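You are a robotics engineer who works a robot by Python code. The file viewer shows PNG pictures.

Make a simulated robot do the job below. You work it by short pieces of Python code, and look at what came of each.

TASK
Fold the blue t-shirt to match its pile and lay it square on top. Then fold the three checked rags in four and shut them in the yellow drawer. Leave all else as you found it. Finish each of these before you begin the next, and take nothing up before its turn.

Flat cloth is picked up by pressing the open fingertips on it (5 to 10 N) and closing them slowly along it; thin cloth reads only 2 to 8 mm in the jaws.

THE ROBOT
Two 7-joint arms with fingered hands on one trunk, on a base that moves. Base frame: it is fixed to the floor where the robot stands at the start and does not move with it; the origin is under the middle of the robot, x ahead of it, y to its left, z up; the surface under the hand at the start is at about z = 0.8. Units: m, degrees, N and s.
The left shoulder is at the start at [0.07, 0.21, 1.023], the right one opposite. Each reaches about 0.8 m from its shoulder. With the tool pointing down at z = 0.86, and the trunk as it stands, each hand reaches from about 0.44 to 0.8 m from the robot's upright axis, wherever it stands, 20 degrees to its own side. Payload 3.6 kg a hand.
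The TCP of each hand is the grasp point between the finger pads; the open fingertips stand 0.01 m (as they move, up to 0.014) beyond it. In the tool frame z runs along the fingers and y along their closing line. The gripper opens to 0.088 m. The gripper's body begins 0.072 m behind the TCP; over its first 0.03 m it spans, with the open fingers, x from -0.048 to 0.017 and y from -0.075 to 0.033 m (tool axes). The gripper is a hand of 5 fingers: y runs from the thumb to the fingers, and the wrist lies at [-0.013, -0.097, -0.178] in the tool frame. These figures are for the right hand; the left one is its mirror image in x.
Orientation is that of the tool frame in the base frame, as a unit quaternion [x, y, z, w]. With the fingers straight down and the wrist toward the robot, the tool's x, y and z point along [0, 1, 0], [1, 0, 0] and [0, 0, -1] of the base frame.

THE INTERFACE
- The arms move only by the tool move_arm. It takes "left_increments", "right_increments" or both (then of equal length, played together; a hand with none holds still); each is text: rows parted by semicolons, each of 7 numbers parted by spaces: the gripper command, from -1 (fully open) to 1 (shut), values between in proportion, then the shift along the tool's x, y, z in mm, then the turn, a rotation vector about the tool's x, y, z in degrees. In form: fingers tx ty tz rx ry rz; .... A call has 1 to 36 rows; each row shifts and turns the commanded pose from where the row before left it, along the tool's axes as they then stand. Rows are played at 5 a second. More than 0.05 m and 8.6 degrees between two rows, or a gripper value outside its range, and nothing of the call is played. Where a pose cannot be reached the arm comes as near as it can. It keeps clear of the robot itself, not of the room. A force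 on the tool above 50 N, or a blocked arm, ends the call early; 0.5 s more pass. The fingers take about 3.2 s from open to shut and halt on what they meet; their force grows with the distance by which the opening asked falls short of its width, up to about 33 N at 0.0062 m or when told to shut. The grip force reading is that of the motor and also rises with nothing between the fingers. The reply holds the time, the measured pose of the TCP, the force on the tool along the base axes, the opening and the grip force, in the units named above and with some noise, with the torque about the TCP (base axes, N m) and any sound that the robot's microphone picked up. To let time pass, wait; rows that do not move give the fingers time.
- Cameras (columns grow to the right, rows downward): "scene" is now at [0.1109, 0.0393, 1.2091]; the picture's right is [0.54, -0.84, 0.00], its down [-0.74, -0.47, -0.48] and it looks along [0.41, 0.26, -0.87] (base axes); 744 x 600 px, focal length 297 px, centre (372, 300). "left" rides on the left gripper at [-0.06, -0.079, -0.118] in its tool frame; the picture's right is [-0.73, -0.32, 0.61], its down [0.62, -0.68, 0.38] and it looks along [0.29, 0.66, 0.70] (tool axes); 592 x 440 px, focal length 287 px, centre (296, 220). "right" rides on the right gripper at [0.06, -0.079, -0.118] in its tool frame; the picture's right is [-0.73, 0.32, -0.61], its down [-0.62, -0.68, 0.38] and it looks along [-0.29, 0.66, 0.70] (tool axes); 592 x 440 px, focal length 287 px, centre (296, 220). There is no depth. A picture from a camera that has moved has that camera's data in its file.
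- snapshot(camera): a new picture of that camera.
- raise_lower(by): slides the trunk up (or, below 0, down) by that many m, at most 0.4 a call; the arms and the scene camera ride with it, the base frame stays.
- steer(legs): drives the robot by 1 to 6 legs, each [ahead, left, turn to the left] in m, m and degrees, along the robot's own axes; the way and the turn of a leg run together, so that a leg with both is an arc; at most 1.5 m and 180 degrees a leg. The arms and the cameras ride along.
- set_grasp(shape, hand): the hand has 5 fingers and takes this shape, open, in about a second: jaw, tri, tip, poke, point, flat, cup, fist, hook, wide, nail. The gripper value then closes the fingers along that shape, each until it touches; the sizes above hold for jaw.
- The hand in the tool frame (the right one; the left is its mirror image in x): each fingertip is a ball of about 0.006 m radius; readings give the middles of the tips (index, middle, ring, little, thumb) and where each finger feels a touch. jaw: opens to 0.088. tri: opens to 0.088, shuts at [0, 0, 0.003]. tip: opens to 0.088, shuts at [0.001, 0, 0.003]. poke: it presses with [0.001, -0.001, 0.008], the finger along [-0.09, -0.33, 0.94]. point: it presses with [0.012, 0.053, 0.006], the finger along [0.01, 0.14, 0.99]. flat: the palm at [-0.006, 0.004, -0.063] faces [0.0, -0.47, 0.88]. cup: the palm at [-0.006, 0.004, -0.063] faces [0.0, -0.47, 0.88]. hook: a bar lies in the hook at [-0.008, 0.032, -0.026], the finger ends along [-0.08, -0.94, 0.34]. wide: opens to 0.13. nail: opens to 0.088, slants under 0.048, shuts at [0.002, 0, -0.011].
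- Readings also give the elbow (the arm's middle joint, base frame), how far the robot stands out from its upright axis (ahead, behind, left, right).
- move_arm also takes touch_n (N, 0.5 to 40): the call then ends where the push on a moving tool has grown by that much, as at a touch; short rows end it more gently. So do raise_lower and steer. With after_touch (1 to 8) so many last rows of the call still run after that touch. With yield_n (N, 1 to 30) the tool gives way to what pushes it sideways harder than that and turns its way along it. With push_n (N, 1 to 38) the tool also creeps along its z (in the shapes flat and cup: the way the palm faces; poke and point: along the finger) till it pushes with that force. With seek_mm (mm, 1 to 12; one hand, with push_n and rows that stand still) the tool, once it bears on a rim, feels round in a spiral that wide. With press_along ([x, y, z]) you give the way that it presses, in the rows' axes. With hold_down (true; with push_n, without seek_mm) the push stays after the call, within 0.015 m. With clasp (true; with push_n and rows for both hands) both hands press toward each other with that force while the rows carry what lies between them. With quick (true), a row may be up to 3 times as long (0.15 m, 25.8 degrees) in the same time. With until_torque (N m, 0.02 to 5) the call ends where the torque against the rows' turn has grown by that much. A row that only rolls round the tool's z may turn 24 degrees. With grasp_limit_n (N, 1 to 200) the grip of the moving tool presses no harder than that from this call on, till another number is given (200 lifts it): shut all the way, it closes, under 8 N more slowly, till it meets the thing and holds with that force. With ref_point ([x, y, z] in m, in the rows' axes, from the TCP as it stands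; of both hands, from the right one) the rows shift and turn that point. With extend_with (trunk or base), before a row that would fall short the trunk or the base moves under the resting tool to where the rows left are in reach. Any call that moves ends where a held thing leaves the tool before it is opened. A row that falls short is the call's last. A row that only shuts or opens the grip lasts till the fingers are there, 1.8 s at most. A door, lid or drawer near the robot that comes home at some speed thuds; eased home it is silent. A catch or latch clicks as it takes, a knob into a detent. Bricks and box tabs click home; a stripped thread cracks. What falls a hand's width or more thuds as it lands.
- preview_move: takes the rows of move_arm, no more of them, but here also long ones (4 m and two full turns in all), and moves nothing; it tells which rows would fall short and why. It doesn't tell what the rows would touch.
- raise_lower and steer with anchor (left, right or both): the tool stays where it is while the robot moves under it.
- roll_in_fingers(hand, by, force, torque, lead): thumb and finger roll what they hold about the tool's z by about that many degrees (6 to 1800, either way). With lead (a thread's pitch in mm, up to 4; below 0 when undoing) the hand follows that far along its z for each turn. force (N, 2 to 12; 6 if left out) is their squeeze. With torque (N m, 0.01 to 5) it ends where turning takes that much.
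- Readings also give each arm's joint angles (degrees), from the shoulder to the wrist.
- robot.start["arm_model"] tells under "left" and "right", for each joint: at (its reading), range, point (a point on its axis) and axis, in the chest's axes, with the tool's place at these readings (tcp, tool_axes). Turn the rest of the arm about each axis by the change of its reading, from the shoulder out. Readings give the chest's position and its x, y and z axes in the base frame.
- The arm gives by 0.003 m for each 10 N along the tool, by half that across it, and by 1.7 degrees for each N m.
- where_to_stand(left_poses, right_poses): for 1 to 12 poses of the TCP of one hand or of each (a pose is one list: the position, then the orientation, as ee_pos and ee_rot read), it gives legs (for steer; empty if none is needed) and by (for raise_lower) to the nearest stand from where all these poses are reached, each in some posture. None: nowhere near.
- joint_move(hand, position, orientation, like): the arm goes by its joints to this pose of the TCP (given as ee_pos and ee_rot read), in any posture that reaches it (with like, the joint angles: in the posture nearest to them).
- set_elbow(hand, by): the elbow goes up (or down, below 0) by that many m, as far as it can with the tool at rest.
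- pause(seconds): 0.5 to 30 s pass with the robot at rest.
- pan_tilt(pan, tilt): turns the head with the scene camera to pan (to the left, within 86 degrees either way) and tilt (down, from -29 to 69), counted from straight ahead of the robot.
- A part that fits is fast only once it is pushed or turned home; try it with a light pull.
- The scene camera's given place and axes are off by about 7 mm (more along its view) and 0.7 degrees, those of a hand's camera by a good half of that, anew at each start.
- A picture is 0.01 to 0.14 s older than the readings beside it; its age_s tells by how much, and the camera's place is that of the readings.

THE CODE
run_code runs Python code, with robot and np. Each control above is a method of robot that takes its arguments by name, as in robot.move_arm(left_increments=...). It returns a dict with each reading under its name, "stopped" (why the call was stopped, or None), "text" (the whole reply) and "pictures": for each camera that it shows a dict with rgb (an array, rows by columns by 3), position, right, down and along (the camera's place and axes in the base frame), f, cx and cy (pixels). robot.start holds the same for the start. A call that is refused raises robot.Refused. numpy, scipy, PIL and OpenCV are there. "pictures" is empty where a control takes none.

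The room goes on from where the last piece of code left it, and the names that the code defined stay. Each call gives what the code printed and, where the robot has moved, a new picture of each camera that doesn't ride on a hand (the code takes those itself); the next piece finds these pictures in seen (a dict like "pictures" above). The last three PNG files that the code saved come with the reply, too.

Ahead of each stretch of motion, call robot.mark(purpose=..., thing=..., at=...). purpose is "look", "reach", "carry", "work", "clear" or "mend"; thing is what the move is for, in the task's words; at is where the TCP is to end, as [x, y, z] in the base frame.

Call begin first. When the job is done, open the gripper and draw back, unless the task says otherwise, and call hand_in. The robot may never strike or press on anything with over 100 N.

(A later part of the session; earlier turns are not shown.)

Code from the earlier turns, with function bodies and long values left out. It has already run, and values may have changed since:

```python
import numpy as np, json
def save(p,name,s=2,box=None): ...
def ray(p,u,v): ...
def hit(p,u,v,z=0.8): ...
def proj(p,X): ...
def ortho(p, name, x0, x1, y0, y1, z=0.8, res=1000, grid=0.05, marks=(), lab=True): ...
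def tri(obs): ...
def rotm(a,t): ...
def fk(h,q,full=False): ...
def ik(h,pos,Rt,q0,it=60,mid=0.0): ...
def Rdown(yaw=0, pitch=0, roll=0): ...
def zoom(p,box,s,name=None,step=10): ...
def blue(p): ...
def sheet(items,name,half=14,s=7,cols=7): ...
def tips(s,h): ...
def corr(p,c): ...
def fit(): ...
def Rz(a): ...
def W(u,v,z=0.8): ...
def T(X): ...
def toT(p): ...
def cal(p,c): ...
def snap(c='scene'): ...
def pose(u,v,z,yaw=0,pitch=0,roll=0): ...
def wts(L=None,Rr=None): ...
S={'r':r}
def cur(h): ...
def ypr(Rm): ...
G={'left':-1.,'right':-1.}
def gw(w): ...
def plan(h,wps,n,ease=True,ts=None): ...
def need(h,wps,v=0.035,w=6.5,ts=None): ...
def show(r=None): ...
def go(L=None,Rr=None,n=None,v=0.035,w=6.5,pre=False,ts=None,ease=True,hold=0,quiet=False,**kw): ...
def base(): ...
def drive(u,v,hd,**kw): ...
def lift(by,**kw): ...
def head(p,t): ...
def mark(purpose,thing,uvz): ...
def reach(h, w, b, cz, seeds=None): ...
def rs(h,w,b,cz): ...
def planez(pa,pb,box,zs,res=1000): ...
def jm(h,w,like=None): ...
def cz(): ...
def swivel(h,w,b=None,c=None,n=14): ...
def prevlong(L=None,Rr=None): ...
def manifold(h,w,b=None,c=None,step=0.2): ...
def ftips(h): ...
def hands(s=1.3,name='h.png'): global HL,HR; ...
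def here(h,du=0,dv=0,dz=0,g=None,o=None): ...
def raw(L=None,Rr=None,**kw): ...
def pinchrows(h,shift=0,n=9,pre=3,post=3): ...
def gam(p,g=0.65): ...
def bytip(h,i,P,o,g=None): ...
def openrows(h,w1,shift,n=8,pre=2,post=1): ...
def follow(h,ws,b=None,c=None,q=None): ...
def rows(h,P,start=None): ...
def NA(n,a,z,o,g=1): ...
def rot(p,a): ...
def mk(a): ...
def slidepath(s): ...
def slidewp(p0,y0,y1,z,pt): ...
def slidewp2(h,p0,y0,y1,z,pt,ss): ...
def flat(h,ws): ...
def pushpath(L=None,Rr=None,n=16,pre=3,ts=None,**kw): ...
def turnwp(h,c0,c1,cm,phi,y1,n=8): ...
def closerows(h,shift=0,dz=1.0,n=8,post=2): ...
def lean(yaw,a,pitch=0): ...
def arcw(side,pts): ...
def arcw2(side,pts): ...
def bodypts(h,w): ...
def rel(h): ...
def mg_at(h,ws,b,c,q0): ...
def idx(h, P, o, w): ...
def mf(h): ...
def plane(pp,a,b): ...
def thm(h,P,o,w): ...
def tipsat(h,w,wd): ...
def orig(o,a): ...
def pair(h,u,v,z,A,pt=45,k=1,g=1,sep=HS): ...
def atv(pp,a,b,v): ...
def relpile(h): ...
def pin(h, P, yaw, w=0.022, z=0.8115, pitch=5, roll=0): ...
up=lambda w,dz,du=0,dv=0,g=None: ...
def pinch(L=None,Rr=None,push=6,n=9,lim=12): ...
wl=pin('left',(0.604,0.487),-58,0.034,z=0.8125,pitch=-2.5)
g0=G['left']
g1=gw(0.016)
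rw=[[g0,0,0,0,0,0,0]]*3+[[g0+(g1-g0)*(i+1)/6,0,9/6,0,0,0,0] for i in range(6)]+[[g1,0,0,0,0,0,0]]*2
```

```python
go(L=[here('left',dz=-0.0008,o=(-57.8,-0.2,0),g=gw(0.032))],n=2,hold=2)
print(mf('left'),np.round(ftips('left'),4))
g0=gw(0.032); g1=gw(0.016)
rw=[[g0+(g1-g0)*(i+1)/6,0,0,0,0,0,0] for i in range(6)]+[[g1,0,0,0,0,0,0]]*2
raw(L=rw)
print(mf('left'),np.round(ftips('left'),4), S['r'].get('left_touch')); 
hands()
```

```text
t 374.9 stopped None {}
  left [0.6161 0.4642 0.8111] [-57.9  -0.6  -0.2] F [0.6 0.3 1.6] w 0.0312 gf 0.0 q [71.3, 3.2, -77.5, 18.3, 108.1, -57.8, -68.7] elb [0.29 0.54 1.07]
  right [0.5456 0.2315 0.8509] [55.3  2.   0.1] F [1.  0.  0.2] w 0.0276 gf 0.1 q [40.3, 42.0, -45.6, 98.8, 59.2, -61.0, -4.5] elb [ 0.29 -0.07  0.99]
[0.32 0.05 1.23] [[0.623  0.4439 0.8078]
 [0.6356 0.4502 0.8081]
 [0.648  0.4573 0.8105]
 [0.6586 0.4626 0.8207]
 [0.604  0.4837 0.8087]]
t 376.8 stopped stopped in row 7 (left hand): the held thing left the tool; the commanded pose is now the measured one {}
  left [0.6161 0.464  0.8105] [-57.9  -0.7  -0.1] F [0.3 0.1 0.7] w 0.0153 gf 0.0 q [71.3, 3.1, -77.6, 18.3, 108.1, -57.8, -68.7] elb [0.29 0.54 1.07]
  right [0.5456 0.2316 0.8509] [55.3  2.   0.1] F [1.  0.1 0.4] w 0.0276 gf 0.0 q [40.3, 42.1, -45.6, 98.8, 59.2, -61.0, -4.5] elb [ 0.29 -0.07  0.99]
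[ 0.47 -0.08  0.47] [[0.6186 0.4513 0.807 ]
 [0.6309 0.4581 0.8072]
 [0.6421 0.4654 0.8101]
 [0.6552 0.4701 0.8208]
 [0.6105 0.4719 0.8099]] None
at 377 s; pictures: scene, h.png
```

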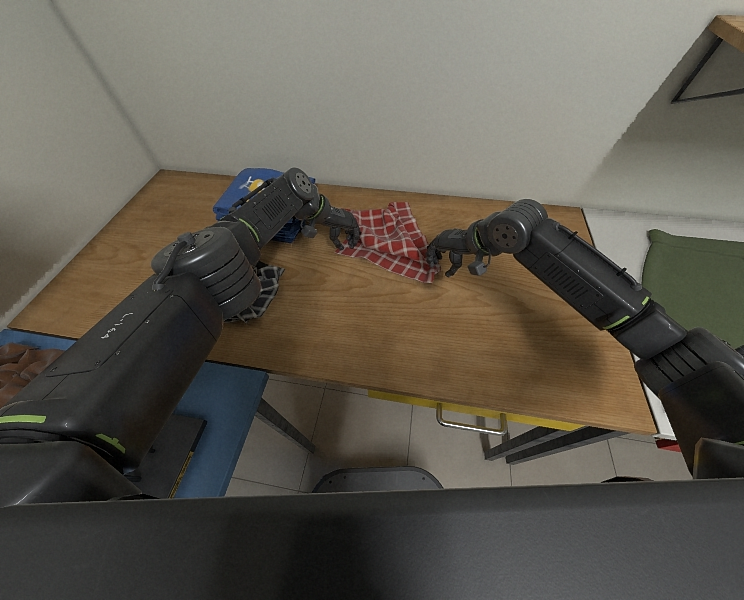

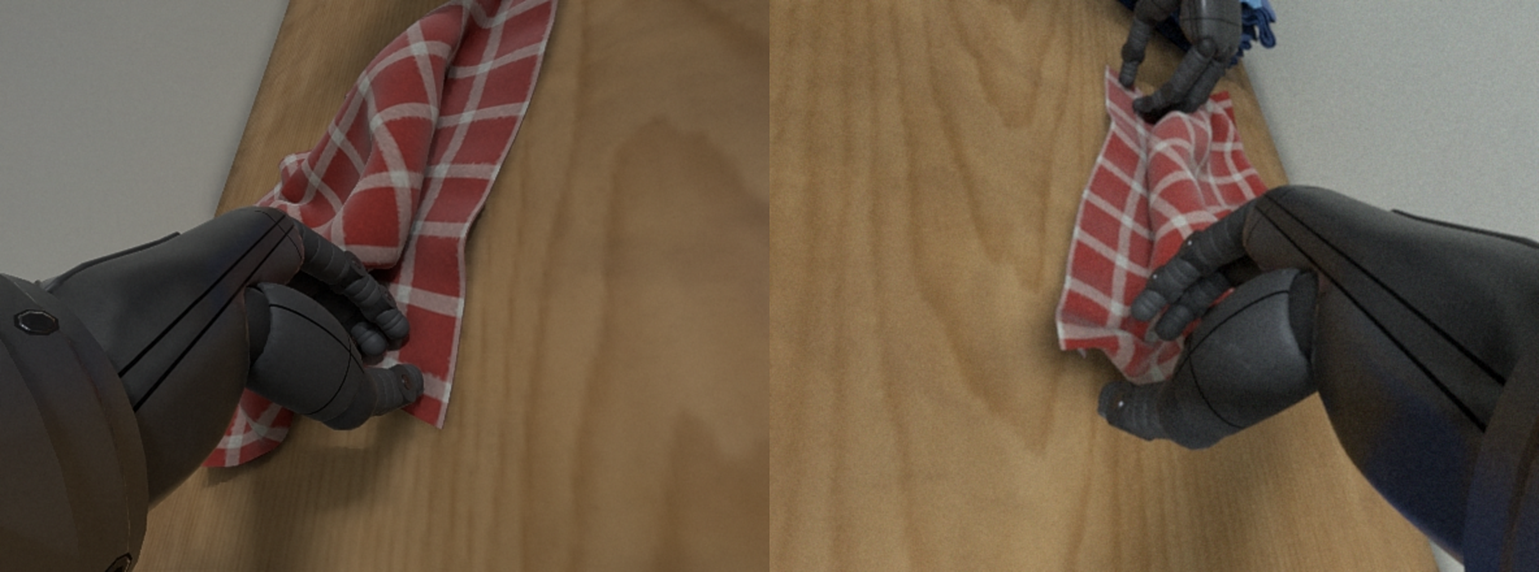

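```python
def thz(h,P,yaw,w,pitch): return thm(h,P,(yaw,pitch,0),w)
w1=thz('left',(0.608,0.4835,0.822),-72,0.046,5); w2=thz('left',(0.608,0.4835,0.8075),-72,0.046,6)
prevlong([w1,w2])
go(L=[here('left',dz=0.012,g=gw(0.025)),w1,w2],n=12,ts=[0.2,0.65,1.0],hold=3)
print(mf('left'),np.round(ftips('left'),4))
hands(name='a.png')
```

```text
left hand would fall short: row 1, 2 (row 1: the arm is stretched; short by 0.016 m and 14.0 degrees; the last pose is in reach with the trunk moved by -0.1 m; with extend_with the robot looks for a place from which the rows are in reach)
t 379.2 stopped None {}
  left [0.6145 0.4598 0.8257] [-63.1   1.5  -0.2] F [ 0.1  0.2 -0.4] w 0.0405 gf 0.0 q [74.4, 0.9, -90.7, 12.3, 126.9, -61.2, -78.5] elb [0.3  0.53 1.08]
  right [0.5456 0.2316 0.8507] [55.3  2.   0.1] F [1.  0.  0.1] w 0.0276 gf 0.1 q [40.2, 42.0, -45.7, 98.7, 59.1, -60.8, -4.6] elb [ 0.29 -0.07  0.99]
[ 0.14  0.18 -0.4 ] [[0.6222 0.4335 0.822 ]
 [0.6347 0.4396 0.823 ]
 [0.6467 0.4466 0.8268]
 [0.6588 0.4495 0.8369]
 [0.6022 0.4838 0.8219]]
at 379 s; pictures: scene, a.png
```

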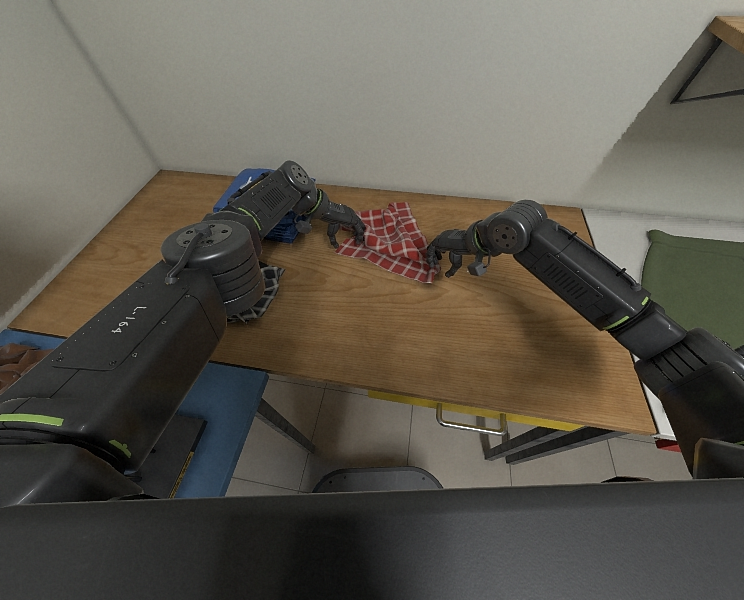

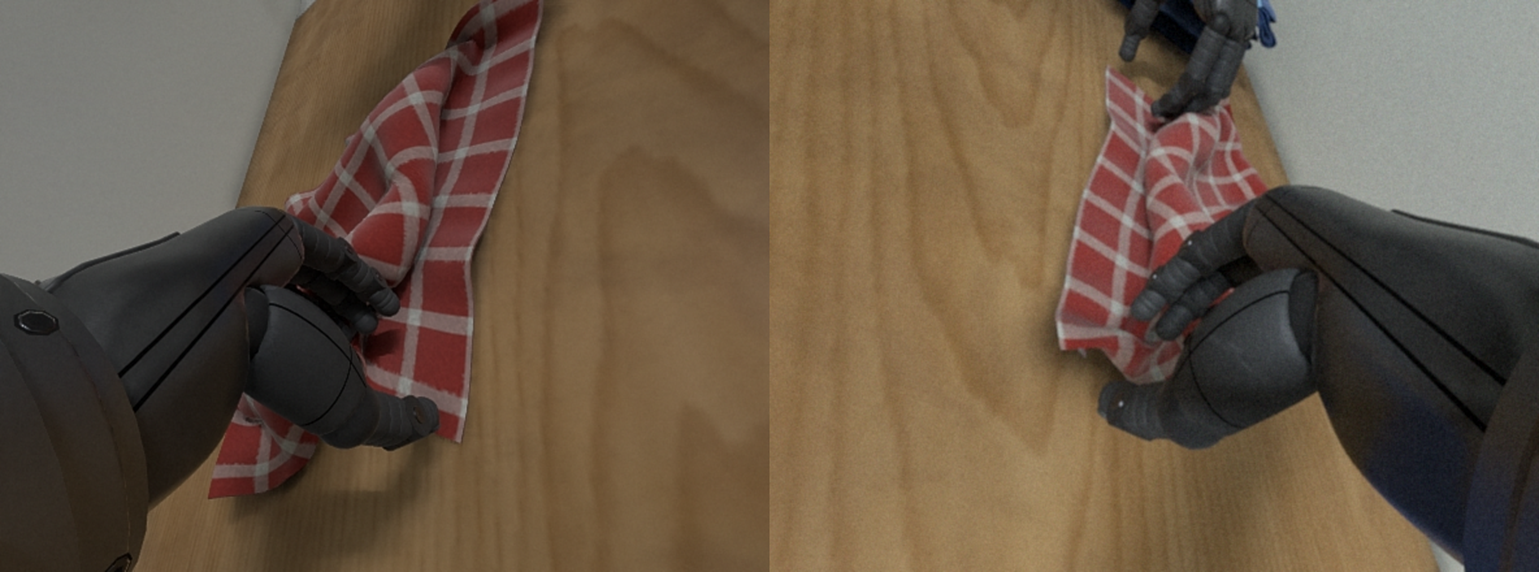

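```python
drive(0.022,0.285,11.8,anchor='both')
G['left']=gw(0.0405)
def gop(L=None,Rr=None,**kw):
    k2={k:v for k,v in kw.items() if k in ('n','v','w','ts','ease')}
    hs={h:wp for h,wp in (('left',L),('right',Rr)) if wp is not None}
    n=k2.get('n') or max(need(h,wp,k2.get('v',0.035),k2.get('w',6.5),k2.get('ts')) for h,wp in hs.items())
    r=robot.preview_move(**{h+'_increments':rows(h,plan(h,wp,n,k2.get('ease',True),k2.get('ts'))) for h,wp in hs.items()})
    if 'every row' not in r['text']: raise RuntimeError(r['text'].split('\n')[0]+' | '+r['text'].split('\n')[1][:300])
    return go(L,Rr,**kw)
w1=thz('left',(0.6085,0.484,0.819),-70,0.046,5); w2=thz('left',(0.6085,0.484,0.8075),-70,0.046,6)
gop(L=[w1,w2],n=6,hold=3)
print(mf('left'),np.round(ftips('left'),4))
hands()
```

```text
base [ 0.025  0.285 11.7  ] None [0.66, 0.27, 0.37, 0.51]
t 383.1 stopped None {}
  left [0.619  0.4567 0.814 ] [-70.    6.1   0. ] F [0.7 0.9 2.8] w 0.0456 gf 0.1 q [71.4, 18.3, -90.3, 47.4, 123.4, -51.9, -71.9] elb [0.32 0.63 1.07]
  right [0.546  0.2318 0.851 ] [55.3  1.9  0. ] F [ 1.  -0.1  0.3] w 0.0276 gf 0.2 q [33.7, 48.7, -44.3, 111.1, 56.5, -60.2, 1.9] elb [ 0.32 -0.09  1.  ]
[0.5  0.44 1.9 ] [[0.624  0.4275 0.8129]
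 [0.6376 0.4317 0.8138]
 [0.6507 0.4373 0.8174]
 [0.6632 0.4403 0.8268]
 [0.6098 0.4848 0.8079]]
at 383 s; pictures: scene, h.png
```

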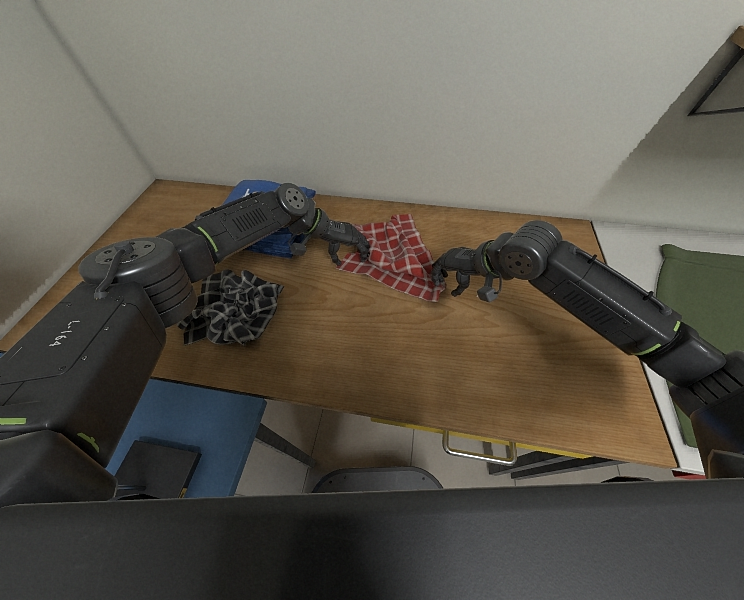

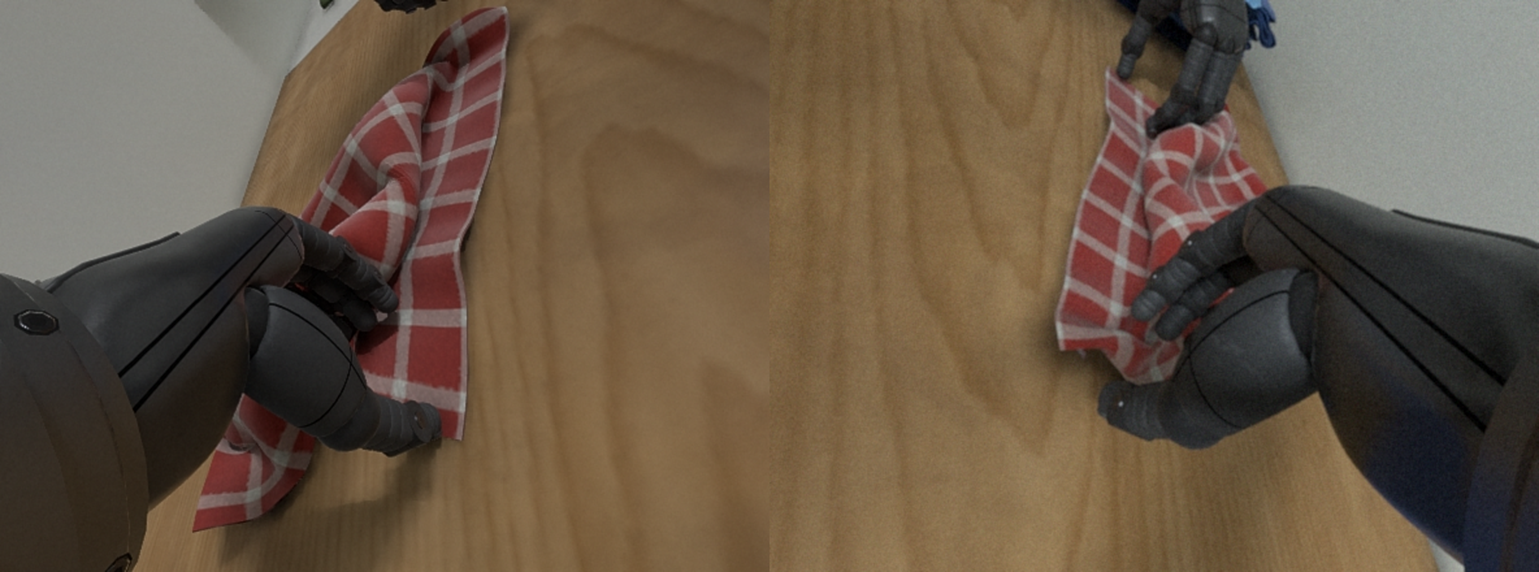

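```python
mark('work','red checked rag',(0.58,0.50,0.814))
gop(L=[thz('left',(0.570,0.528,0.8068),-56,0.046,6)],n=10,hold=2)
print(mf('left'),np.round(ftips('left'),4))
p=snap('scene'); hands()
```

```text
t 386.1 stopped None {}
  left [0.5856 0.5044 0.8136] [-56.2   5.7  -0.1] F [ 0.7 -0.4  2.2] w 0.0456 gf 0.0 q [73.8, 34.1, -97.7, 70.5, 116.8, -36.0, -51.2] elb [0.27 0.7  1.09]
  right [0.546  0.2319 0.8511] [55.3  1.9  0. ] F [ 1.1 -0.   0.4] w 0.0276 gf 0.1 q [33.7, 48.6, -44.3, 111.0, 56.5, -60.2, 1.8] elb [ 0.32 -0.09  1.  ]
[ 0.67 -0.48  2.16] [[0.5975 0.4772 0.8123]
 [0.6097 0.4845 0.8131]
 [0.6211 0.4931 0.8168]
 [0.6325 0.4989 0.8261]
 [0.569  0.5289 0.808 ]]
at 386 s; pictures: scene, h.png
```

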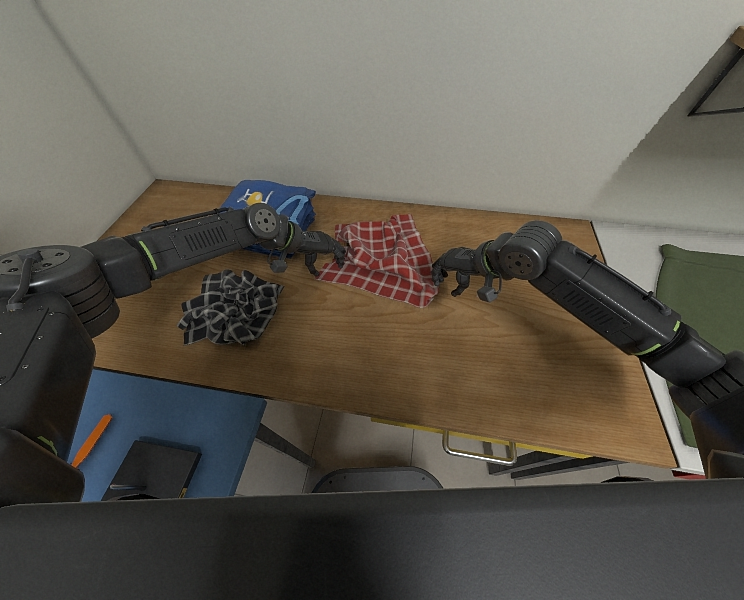

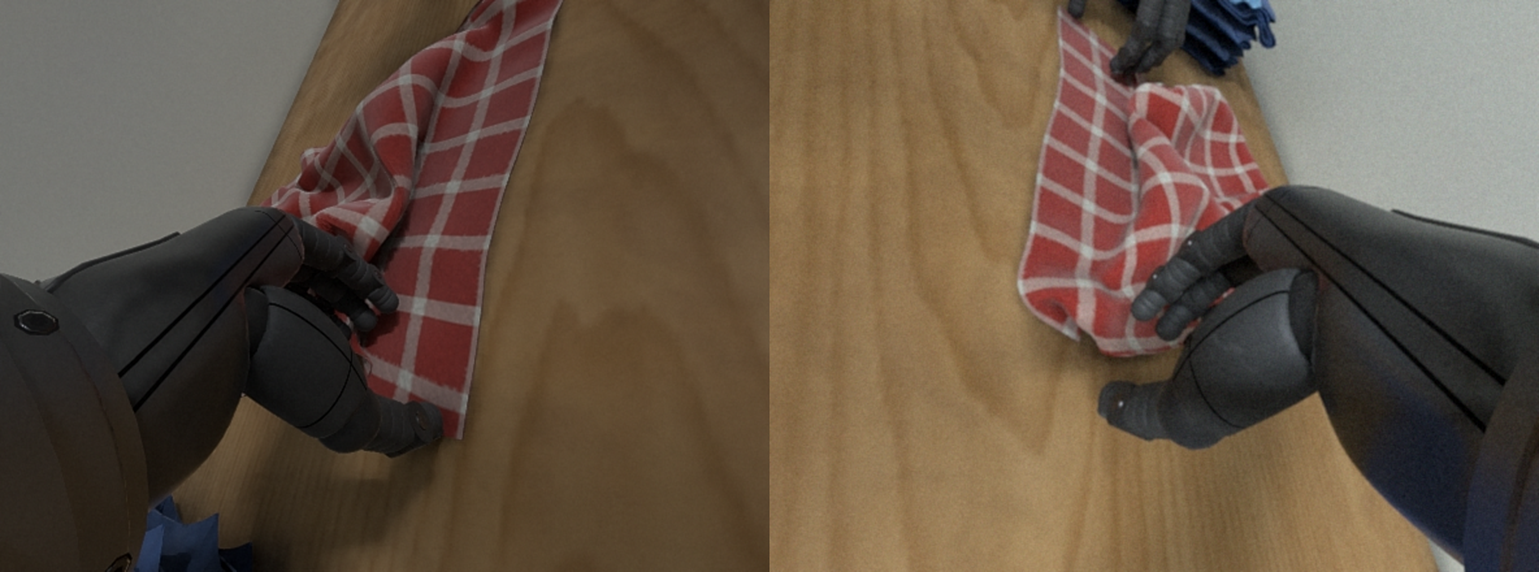

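```python
gop(L=[thz('left',(0.571,0.527,0.8068),-50,0.040,3),thz('left',(0.571,0.527,0.8068),-50,0.040,-0.3)],n=5,hold=3)
print(mf('left'),np.round(ftips('left'),4))
hands(name='a.png')
```

```text
t 387.8 stopped None {}
  left [0.5882 0.5071 0.8106] [-49.9   0.3   0.3] F [ 0.2 -0.6  3.6] w 0.0234 gf 0.9 q [79.0, 32.1, -105.5, 72.0, 108.8, -33.0, -34.6] elb [0.29 0.7  1.1 ]
  right [0.5459 0.2318 0.8511] [55.3  1.9  0. ] F [0.9 0.  0.3] w 0.0276 gf 0.0 q [33.6, 48.6, -44.3, 111.0, 56.5, -60.2, 1.8] elb [ 0.32 -0.09  1.  ]
[ 0.03 -0.5   2.9 ] [[0.5946 0.4922 0.8077]
 [0.6068 0.4995 0.8076]
 [0.6143 0.5126 0.8108]
 [0.6254 0.519  0.8211]
 [0.5785 0.5187 0.8088]]
at 388 s; pictures: scene, a.png
```

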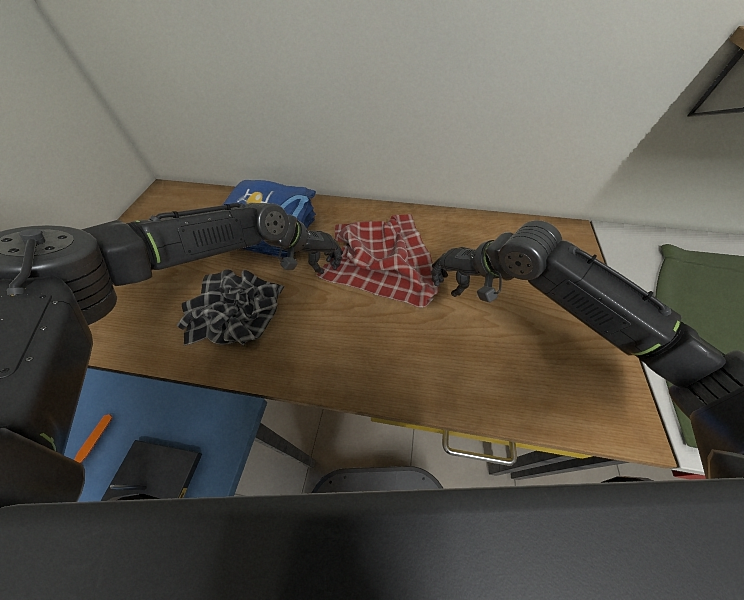

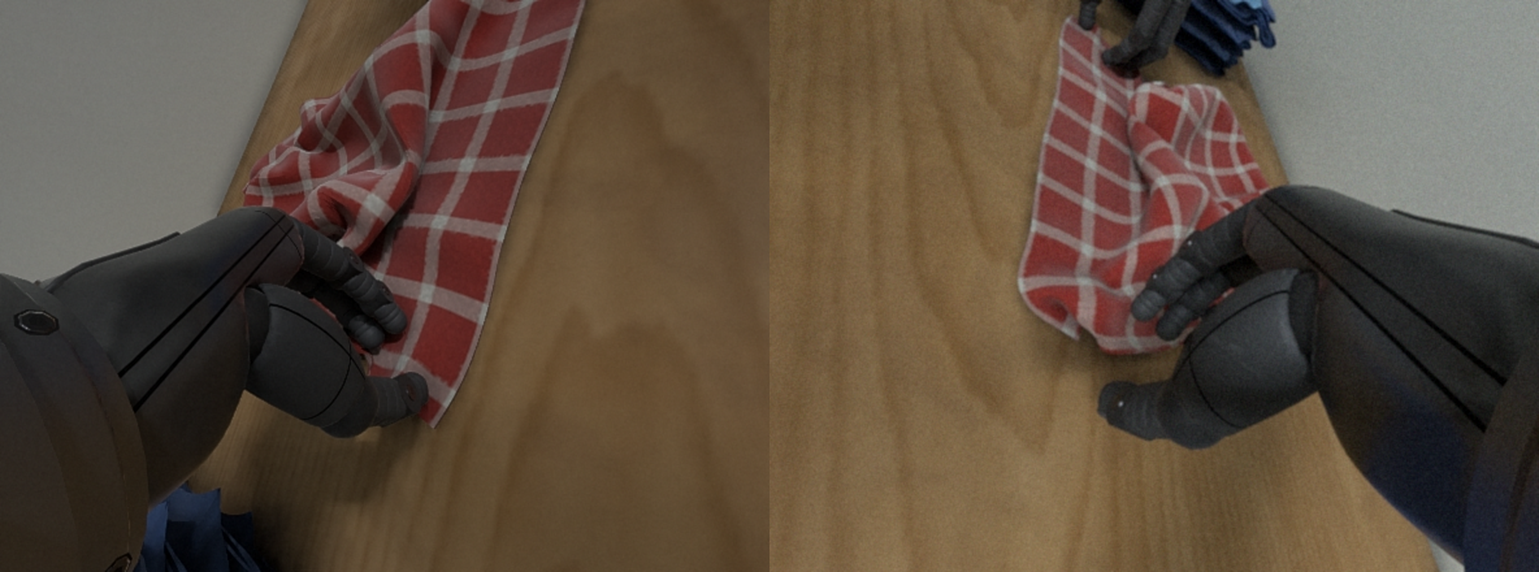

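```python
zoom(gam(HL,0.7),(240,190,400,350),6,'a.png',10)
zoom(gam(HR,0.8),(200,0,320,100),8,'b.png',10)
print(S['r']['text'])
```

```text
time: 387.8
left_ee_pos: [0.4849, 0.6067, 0.8106]
left_ee_rot: [0.904, 0.428, 0.003, 0.001]
left_contact_force: [0.3, -0.6, 3.6]
left_mean force: [0.12, -0.49, 2.9]
left_wrist_torque: [0.0, 0.02, -0.01]
left_width: 0.0234
left_finger_force: 0.9
left_shape: jaw
left_fingertips: [[-0.0048, 0.0155, 0.0029], [0.0093, 0.0178, 0.0031], [0.0235, 0.0126, 0.0], [0.0361, 0.0149, -0.0103], [0.0, -0.0151, 0.0017]]
left_joint angles: [79.0, 32.1, -105.5, 72.0, 108.8, -33.0, -34.6]
left_elbow: [0.153, 0.738, 1.105]
right_ee_pos: [0.4939, 0.3283, 0.8511]
right_ee_rot: [0.209, 0.978, 0.016, 0.003]
right_contact_force: [0.9, 0.2, 0.3]
right_mean force: [0.99, 0.02, 0.29]
right_wrist_torque: [-0.04, 0.1, 0.05]
right_width: 0.0276
right_finger_force: 0.0
right_shape: jaw
right_fingertips: [[0.0049, 0.0203, 0.0034], [-0.0084, 0.02, 0.0034], [-0.0223, 0.0201, -0.0005], [-0.0362, 0.0226, -0.0099], [0.0007, -0.0211, 0.0032]]
right_joint angles: [33.6, 48.6, -44.3, 111.0, 56.5, -60.2, 1.8]
right_elbow: [0.327, -0.03, 0.996]
left joints allow a turn about the tool's z of: [50.0, -10.0]
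trunk travel left (down, up): [-0.701, 0.239]
robot x, y, heading: [-0.0276, 0.2852, 22.3]
stands out: [0.65, 0.27, 0.42, 0.51]
chest position: [-0.0246, 0.287, 1.1656]
chest axes: [[0.9252, 0.3794, -0.0025], [-0.3794, 0.9252, 0.0004], [0.0025, 0.0006, 1.0]]
head pan, tilt: [-1.9, 55.1]
at 388 s; pictures: a.png, b.png
```

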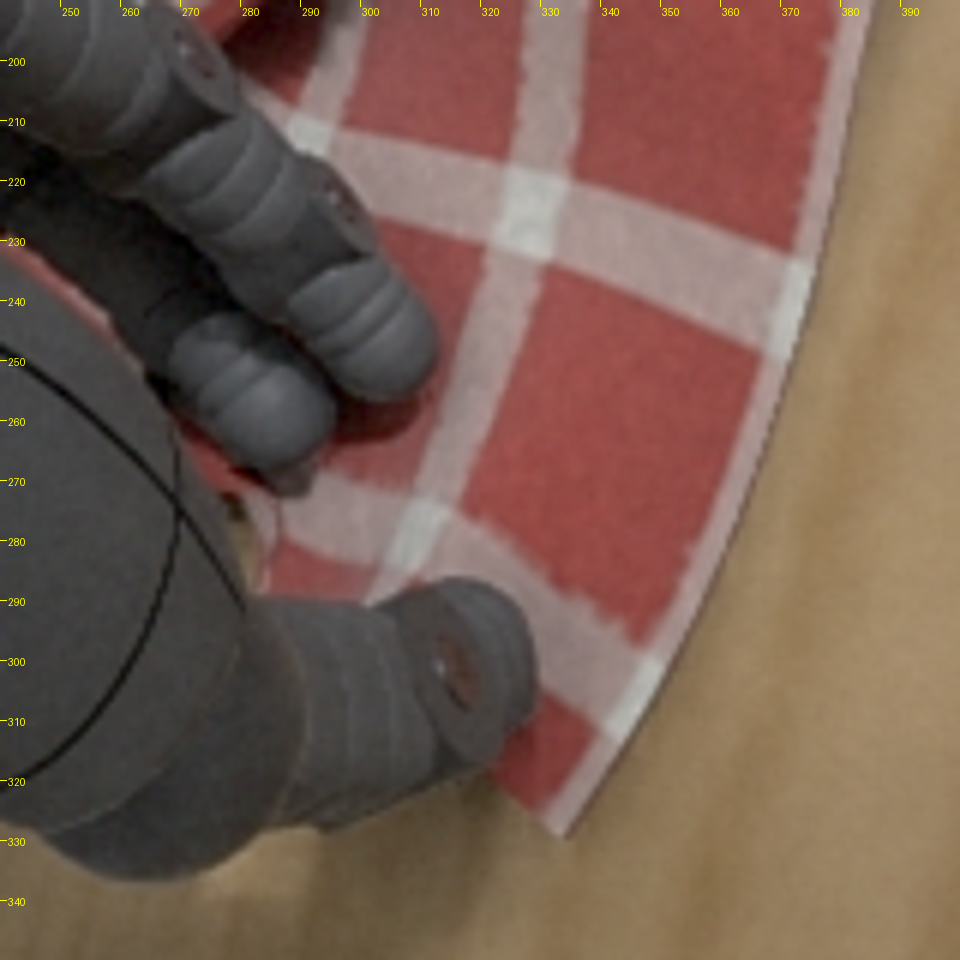

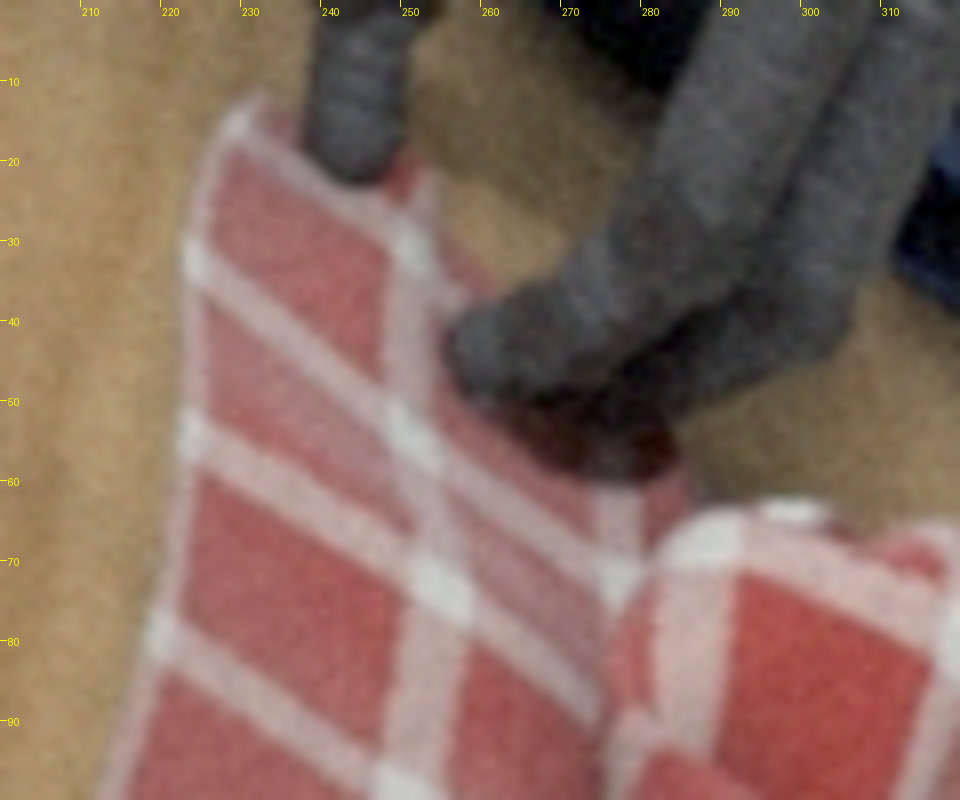

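```python
G['left']=gw(0.0234)
raw(L=closerows('left',9,0.5,n=7,post=3),grasp_limit_n=12)
print(np.round(ftips('left'),4)); 
hands()
zoom(gam(HL,0.7),(240,190,400,350),6,'a.png',10)
zoom(gam(HR,0.8),(170,170,330,300),6,'b.png',10)
```

```text
t 389.9 stopped None {}
  left [0.5937 0.5003 0.8101] [-49.9  -0.1  -0.2] F [-0.9  0.8  4.3] w 0.0078 gf 12.8 q [78.5, 30.3, -104.8, 69.8, 109.4, -34.1, -34.9] elb [0.29 0.69 1.1 ]
  right [0.5457 0.232  0.8513] [55.3  2.   0.1] F [ 1.  -0.2  0.2] w 0.0276 gf 0.0 q [33.7, 48.6, -44.3, 111.0, 56.5, -60.2, 1.8] elb [ 0.32 -0.09  1.  ]
[[0.5963 0.49   0.8068]
 [0.6048 0.5009 0.8082]
 [0.6138 0.5115 0.8099]
 [0.6252 0.5186 0.8201]
 [0.5907 0.5031 0.8097]]
at 390 s; pictures: scene, h.png, a.png, b.png
```

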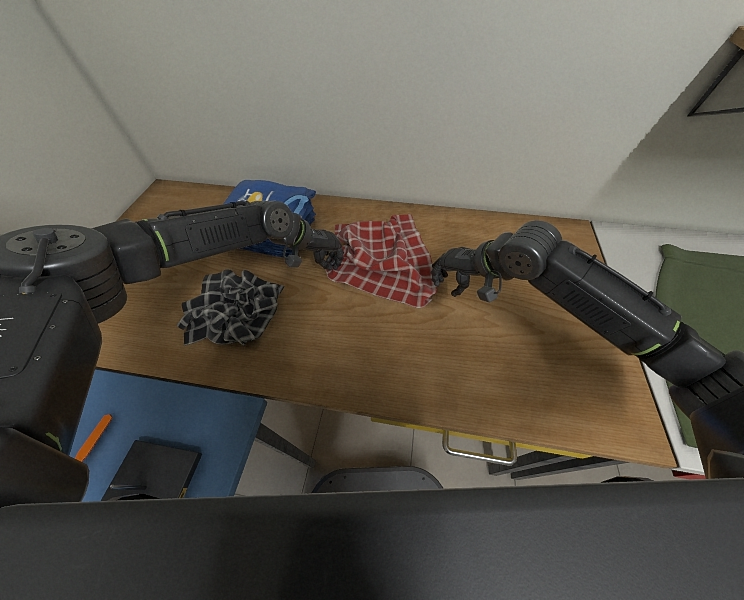

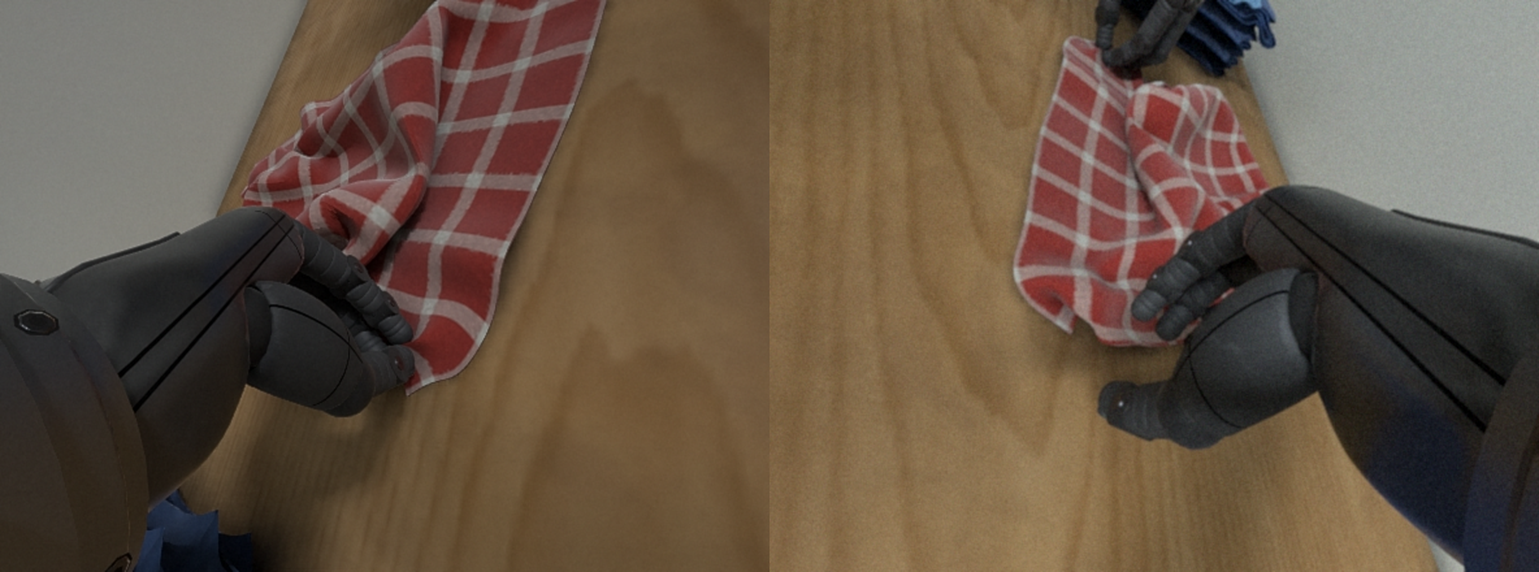

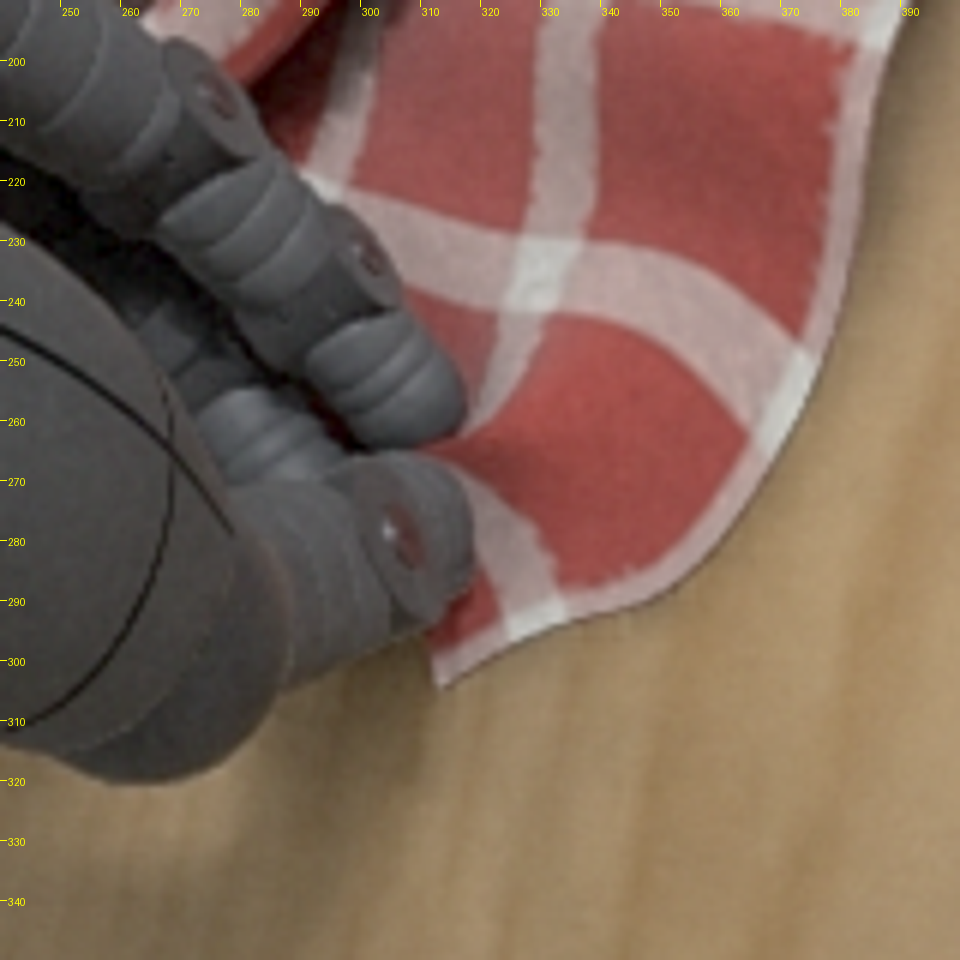

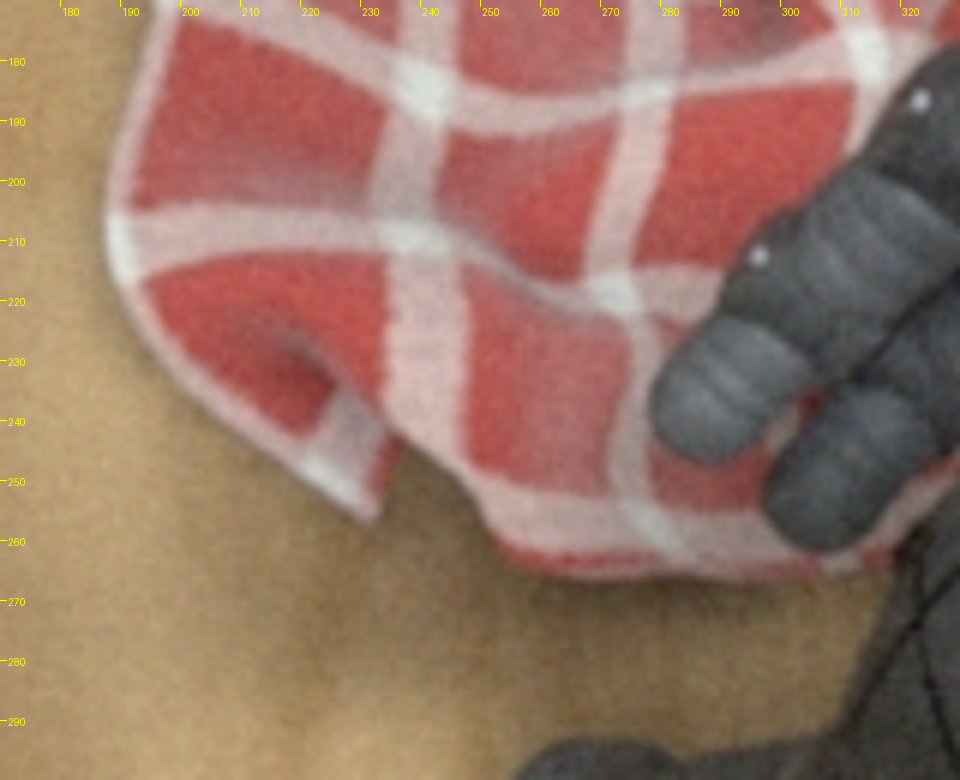

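```python
p=snap('scene')
zoom(gam(p,0.8),(395,265,455,320),16,'a.png',5)
print('tip',np.round(hit(HR,232,256,0.802),4))
for uv in [(189,210),(200,232),(237,243),(253,260),(280,265),(238,210),(272,218),(242,184)]:
    print(uv,[np.round(hit(HR,*uv,z),3)[:2].tolist() for z in (0.802,0.815,0.825)])
```

```text
tip [0.5417 0.2538 0.802 ]
(189, 210) [[0.514, 0.283], [0.509, 0.276], [0.505, 0.27]]
(200, 232) [[0.521, 0.269], [0.515, 0.263], [0.511, 0.258]]
(237, 243) [[0.546, 0.263], [0.539, 0.258], [0.533, 0.254]]
(253, 260) [[0.557, 0.252], [0.549, 0.247], [0.543, 0.244]]
(280, 265) [[0.58, 0.249], [0.57, 0.245], [0.562, 0.241]]
(238, 210) [[0.549, 0.289], [0.542, 0.281], [0.536, 0.276]]
(272, 218) [[0.579, 0.287], [0.569, 0.28], [0.561, 0.274]]
(242, 184) [[0.555, 0.312], [0.547, 0.303], [0.541, 0.296]]
at 390 s; pictures: a.png
```

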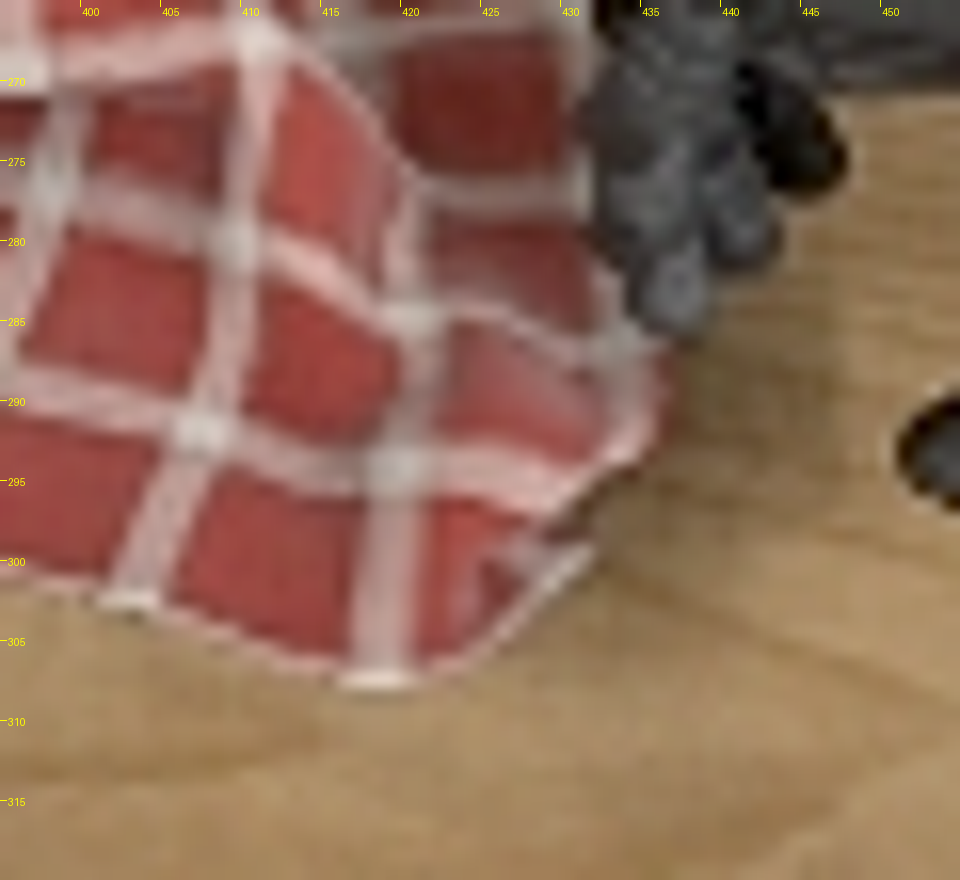

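```python
for nm,ob in {'tip':[(p,432,299),(HR,232,256)],'hem stripe':[(p,418.5,307.3),(HR,190,210)],'cross':[(p,420,294.3),(HR,238,210)],'crest end':[(p,433.5,293),(HR,254,256)],'crest mid':[(p,429.5,296),(HR,241,244)],'side cross':[(p,433.5,287.5),(HR,278,259)],'cross2':[(p,420.5,284.7),(HR,272,218)]}.items(): 
    X,e=tri(ob); print(nm,np.round(X,3),e)
```

```text
tip [0.543 0.254 0.802] [array([0.1, 0.7]), array([ 2.2, -0.9])]
hem stripe [0.515 0.282 0.805] [array([0.1, 0.5]), array([ 1.8, -0.8])]
cross [0.544 0.283 0.813] [array([0. , 0.5]), array([ 1.7, -0.5])]
crest end [0.556 0.253 0.808] [array([0. , 0.6]), array([ 2. , -0.6])]
crest mid [0.547 0.261 0.807] [array([0. , 0.5]), array([ 1.6, -0.6])]
side cross [0.578 0.253 0.803] [array([ 0. , -0.1]), array([-0.4,  0.1])]
cross2 [0.576 0.284 0.808] [array([-0.1,  0.4]), array([ 1.3, -0.2])]
at 390 s; pictures: none, as the robot has not moved
```

```python
mark('reach','red checked rag',(0.53,0.275,0.81))
w1=thz('right',(0.533,0.2655,0.825),45,0.038,6); w2=thz('right',(0.533,0.2655,0.8068),45,0.038,6); w3=thz('right',(0.508,0.252,0.8068),40,0.038,6)
gop(Rr=[w1,w2],n=9,hold=2); print(mf('right'),np.round(ftips('right'),4))
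gop(Rr=[w3],n=6,hold=2)
print(mf('right'),np.round(ftips('right'),4))
p=snap('scene'); hands()
```

```text
t 392.2 stopped None {}
  left [0.5935 0.5003 0.8101] [-49.9   0.   -0.3] F [-0.4  0.6  3.8] w 0.0075 gf 12.1 q [78.5, 30.3, -104.7, 69.7, 109.4, -34.1, -35.0] elb [0.29 0.69 1.1 ]
  right [0.5499 0.2834 0.8137] [45.1  6.   0. ] F [ 1.1 -0.8  4.6] w 0.0366 gf 0.0 q [29.2, 38.5, -46.4, 108.1, 35.9, -57.4, 16.9] elb [ 0.31 -0.05  0.96]
[ 1.34 -0.63  2.62] [[0.564  0.3036 0.8116]
 [0.5737 0.2951 0.8136]
 [0.5833 0.2848 0.8162]
 [0.5935 0.2766 0.8262]
 [0.5331 0.265  0.8095]]
t 394.4 stopped None {}
  left [0.5939 0.5005 0.8103] [-49.8  -0.   -0.1] F [0.3 0.7 4.8] w 0.006 gf 12.0 q [78.5, 30.3, -104.7, 69.7, 109.4, -34.1, -34.9] elb [0.29 0.69 1.1 ]
  right [0.5269 0.2673 0.814 ] [40.1  5.8  0.2] F [1.5 0.6 2.6] w 0.0354 gf 0.0 q [24.0, 40.9, -44.4, 115.1, 29.5, -60.4, 24.9] elb [ 0.29 -0.06  0.95]
[1.58 0.43 2.27] [[0.5426 0.2863 0.8118]
 [0.5516 0.277  0.8138]
 [0.5603 0.2658 0.8163]
 [0.5698 0.2567 0.8263]
 [0.5085 0.2515 0.8086]]
at 394 s; pictures: scene, h.png
```

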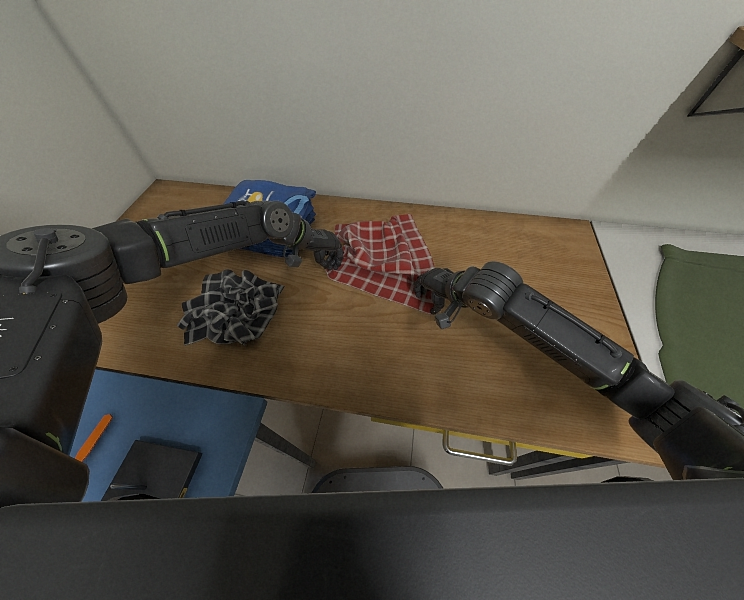

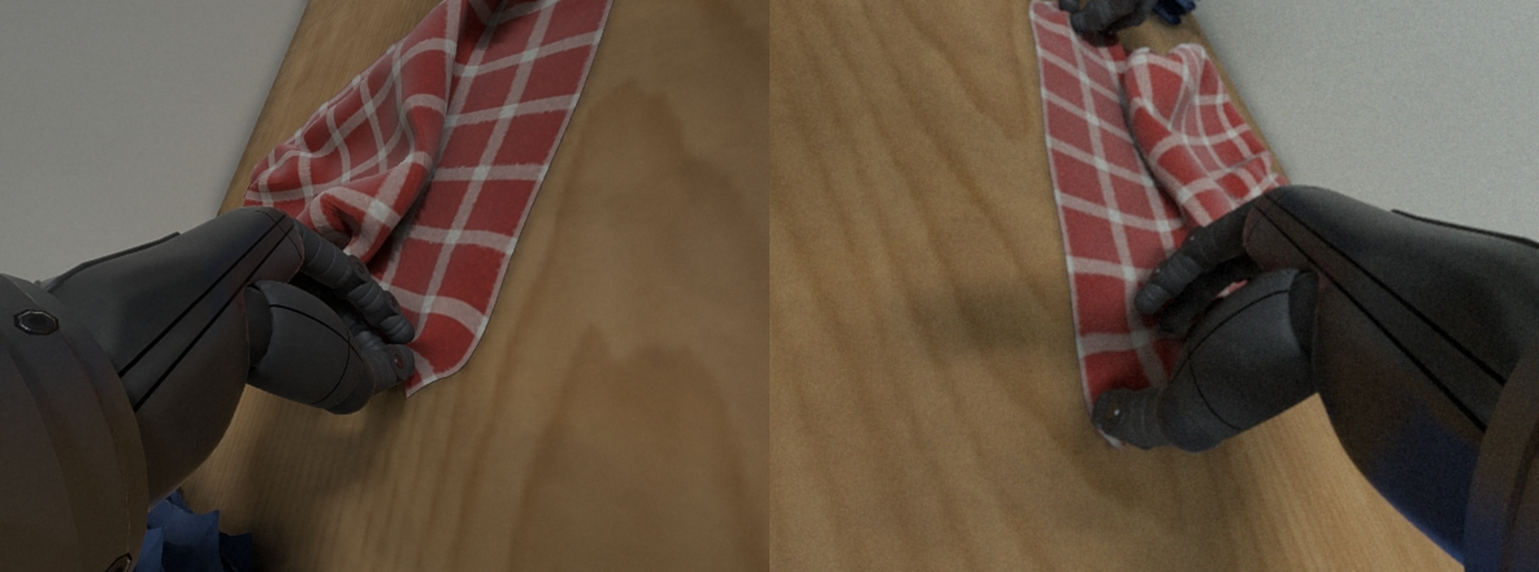

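```python
gop(Rr=[thz('right',(0.5085,0.252,0.8072),40,0.038,0)],n=3,hold=2)
print(mf('right'),np.round(ftips('right'),4))
raw(Rr=closerows('right',15,0.3,n=10,post=3),grasp_limit_n=12)
print(np.round(ftips('right'),4)); 
hands()
zoom(gam(HR,0.8),(190,190,350,350),6,'b.png',10)
```

```text
t 395.8 stopped None {}
  left [0.5939 0.5002 0.8104] [-49.9   0.   -0.3] F [0.2 0.7 5. ] w 0.0054 gf 12.1 q [78.5, 30.3, -104.7, 69.7, 109.4, -34.1, -34.9] elb [0.29 0.69 1.1 ]
  right [0.5283 0.2685 0.8114] [39.7  0.  -0.5] F [ 1.5 -0.5  2.5] w 0.0357 gf 0.1 q [27.9, 38.6, -46.0, 112.6, 32.1, -67.4, 24.1] elb [ 0.31 -0.05  0.95]
[ 1.5  -0.26  2.25] [[0.544  0.287  0.8068]
 [0.5531 0.2778 0.8088]
 [0.5618 0.2668 0.8115]
 [0.5719 0.2584 0.8215]
 [0.5086 0.2515 0.8079]]
t 398.7 stopped None {}
  left [0.5938 0.5    0.8105] [-49.9   0.   -0.3] F [-0.2  0.1  4.3] w 0.0051 gf 11.8 q [78.5, 30.3, -104.7, 69.7, 109.4, -34.1, -34.9] elb [0.29 0.69 1.1 ]
  right [0.5399 0.2778 0.8104] [39.7  0.2 -0.5] F [ 0.4 -0.5  1.7] w 0.0096 gf 11.6 q [29.6, 36.4, -46.4, 109.4, 32.2, -67.2, 23.0] elb [ 0.31 -0.04  0.95]
[[0.5442 0.2888 0.8075]
 [0.5534 0.2779 0.8086]
 [0.5591 0.2638 0.8104]
 [0.5677 0.2558 0.821 ]
 [0.5371 0.2784 0.8106]]
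at 399 s; pictures: scene, h.png, b.png
```

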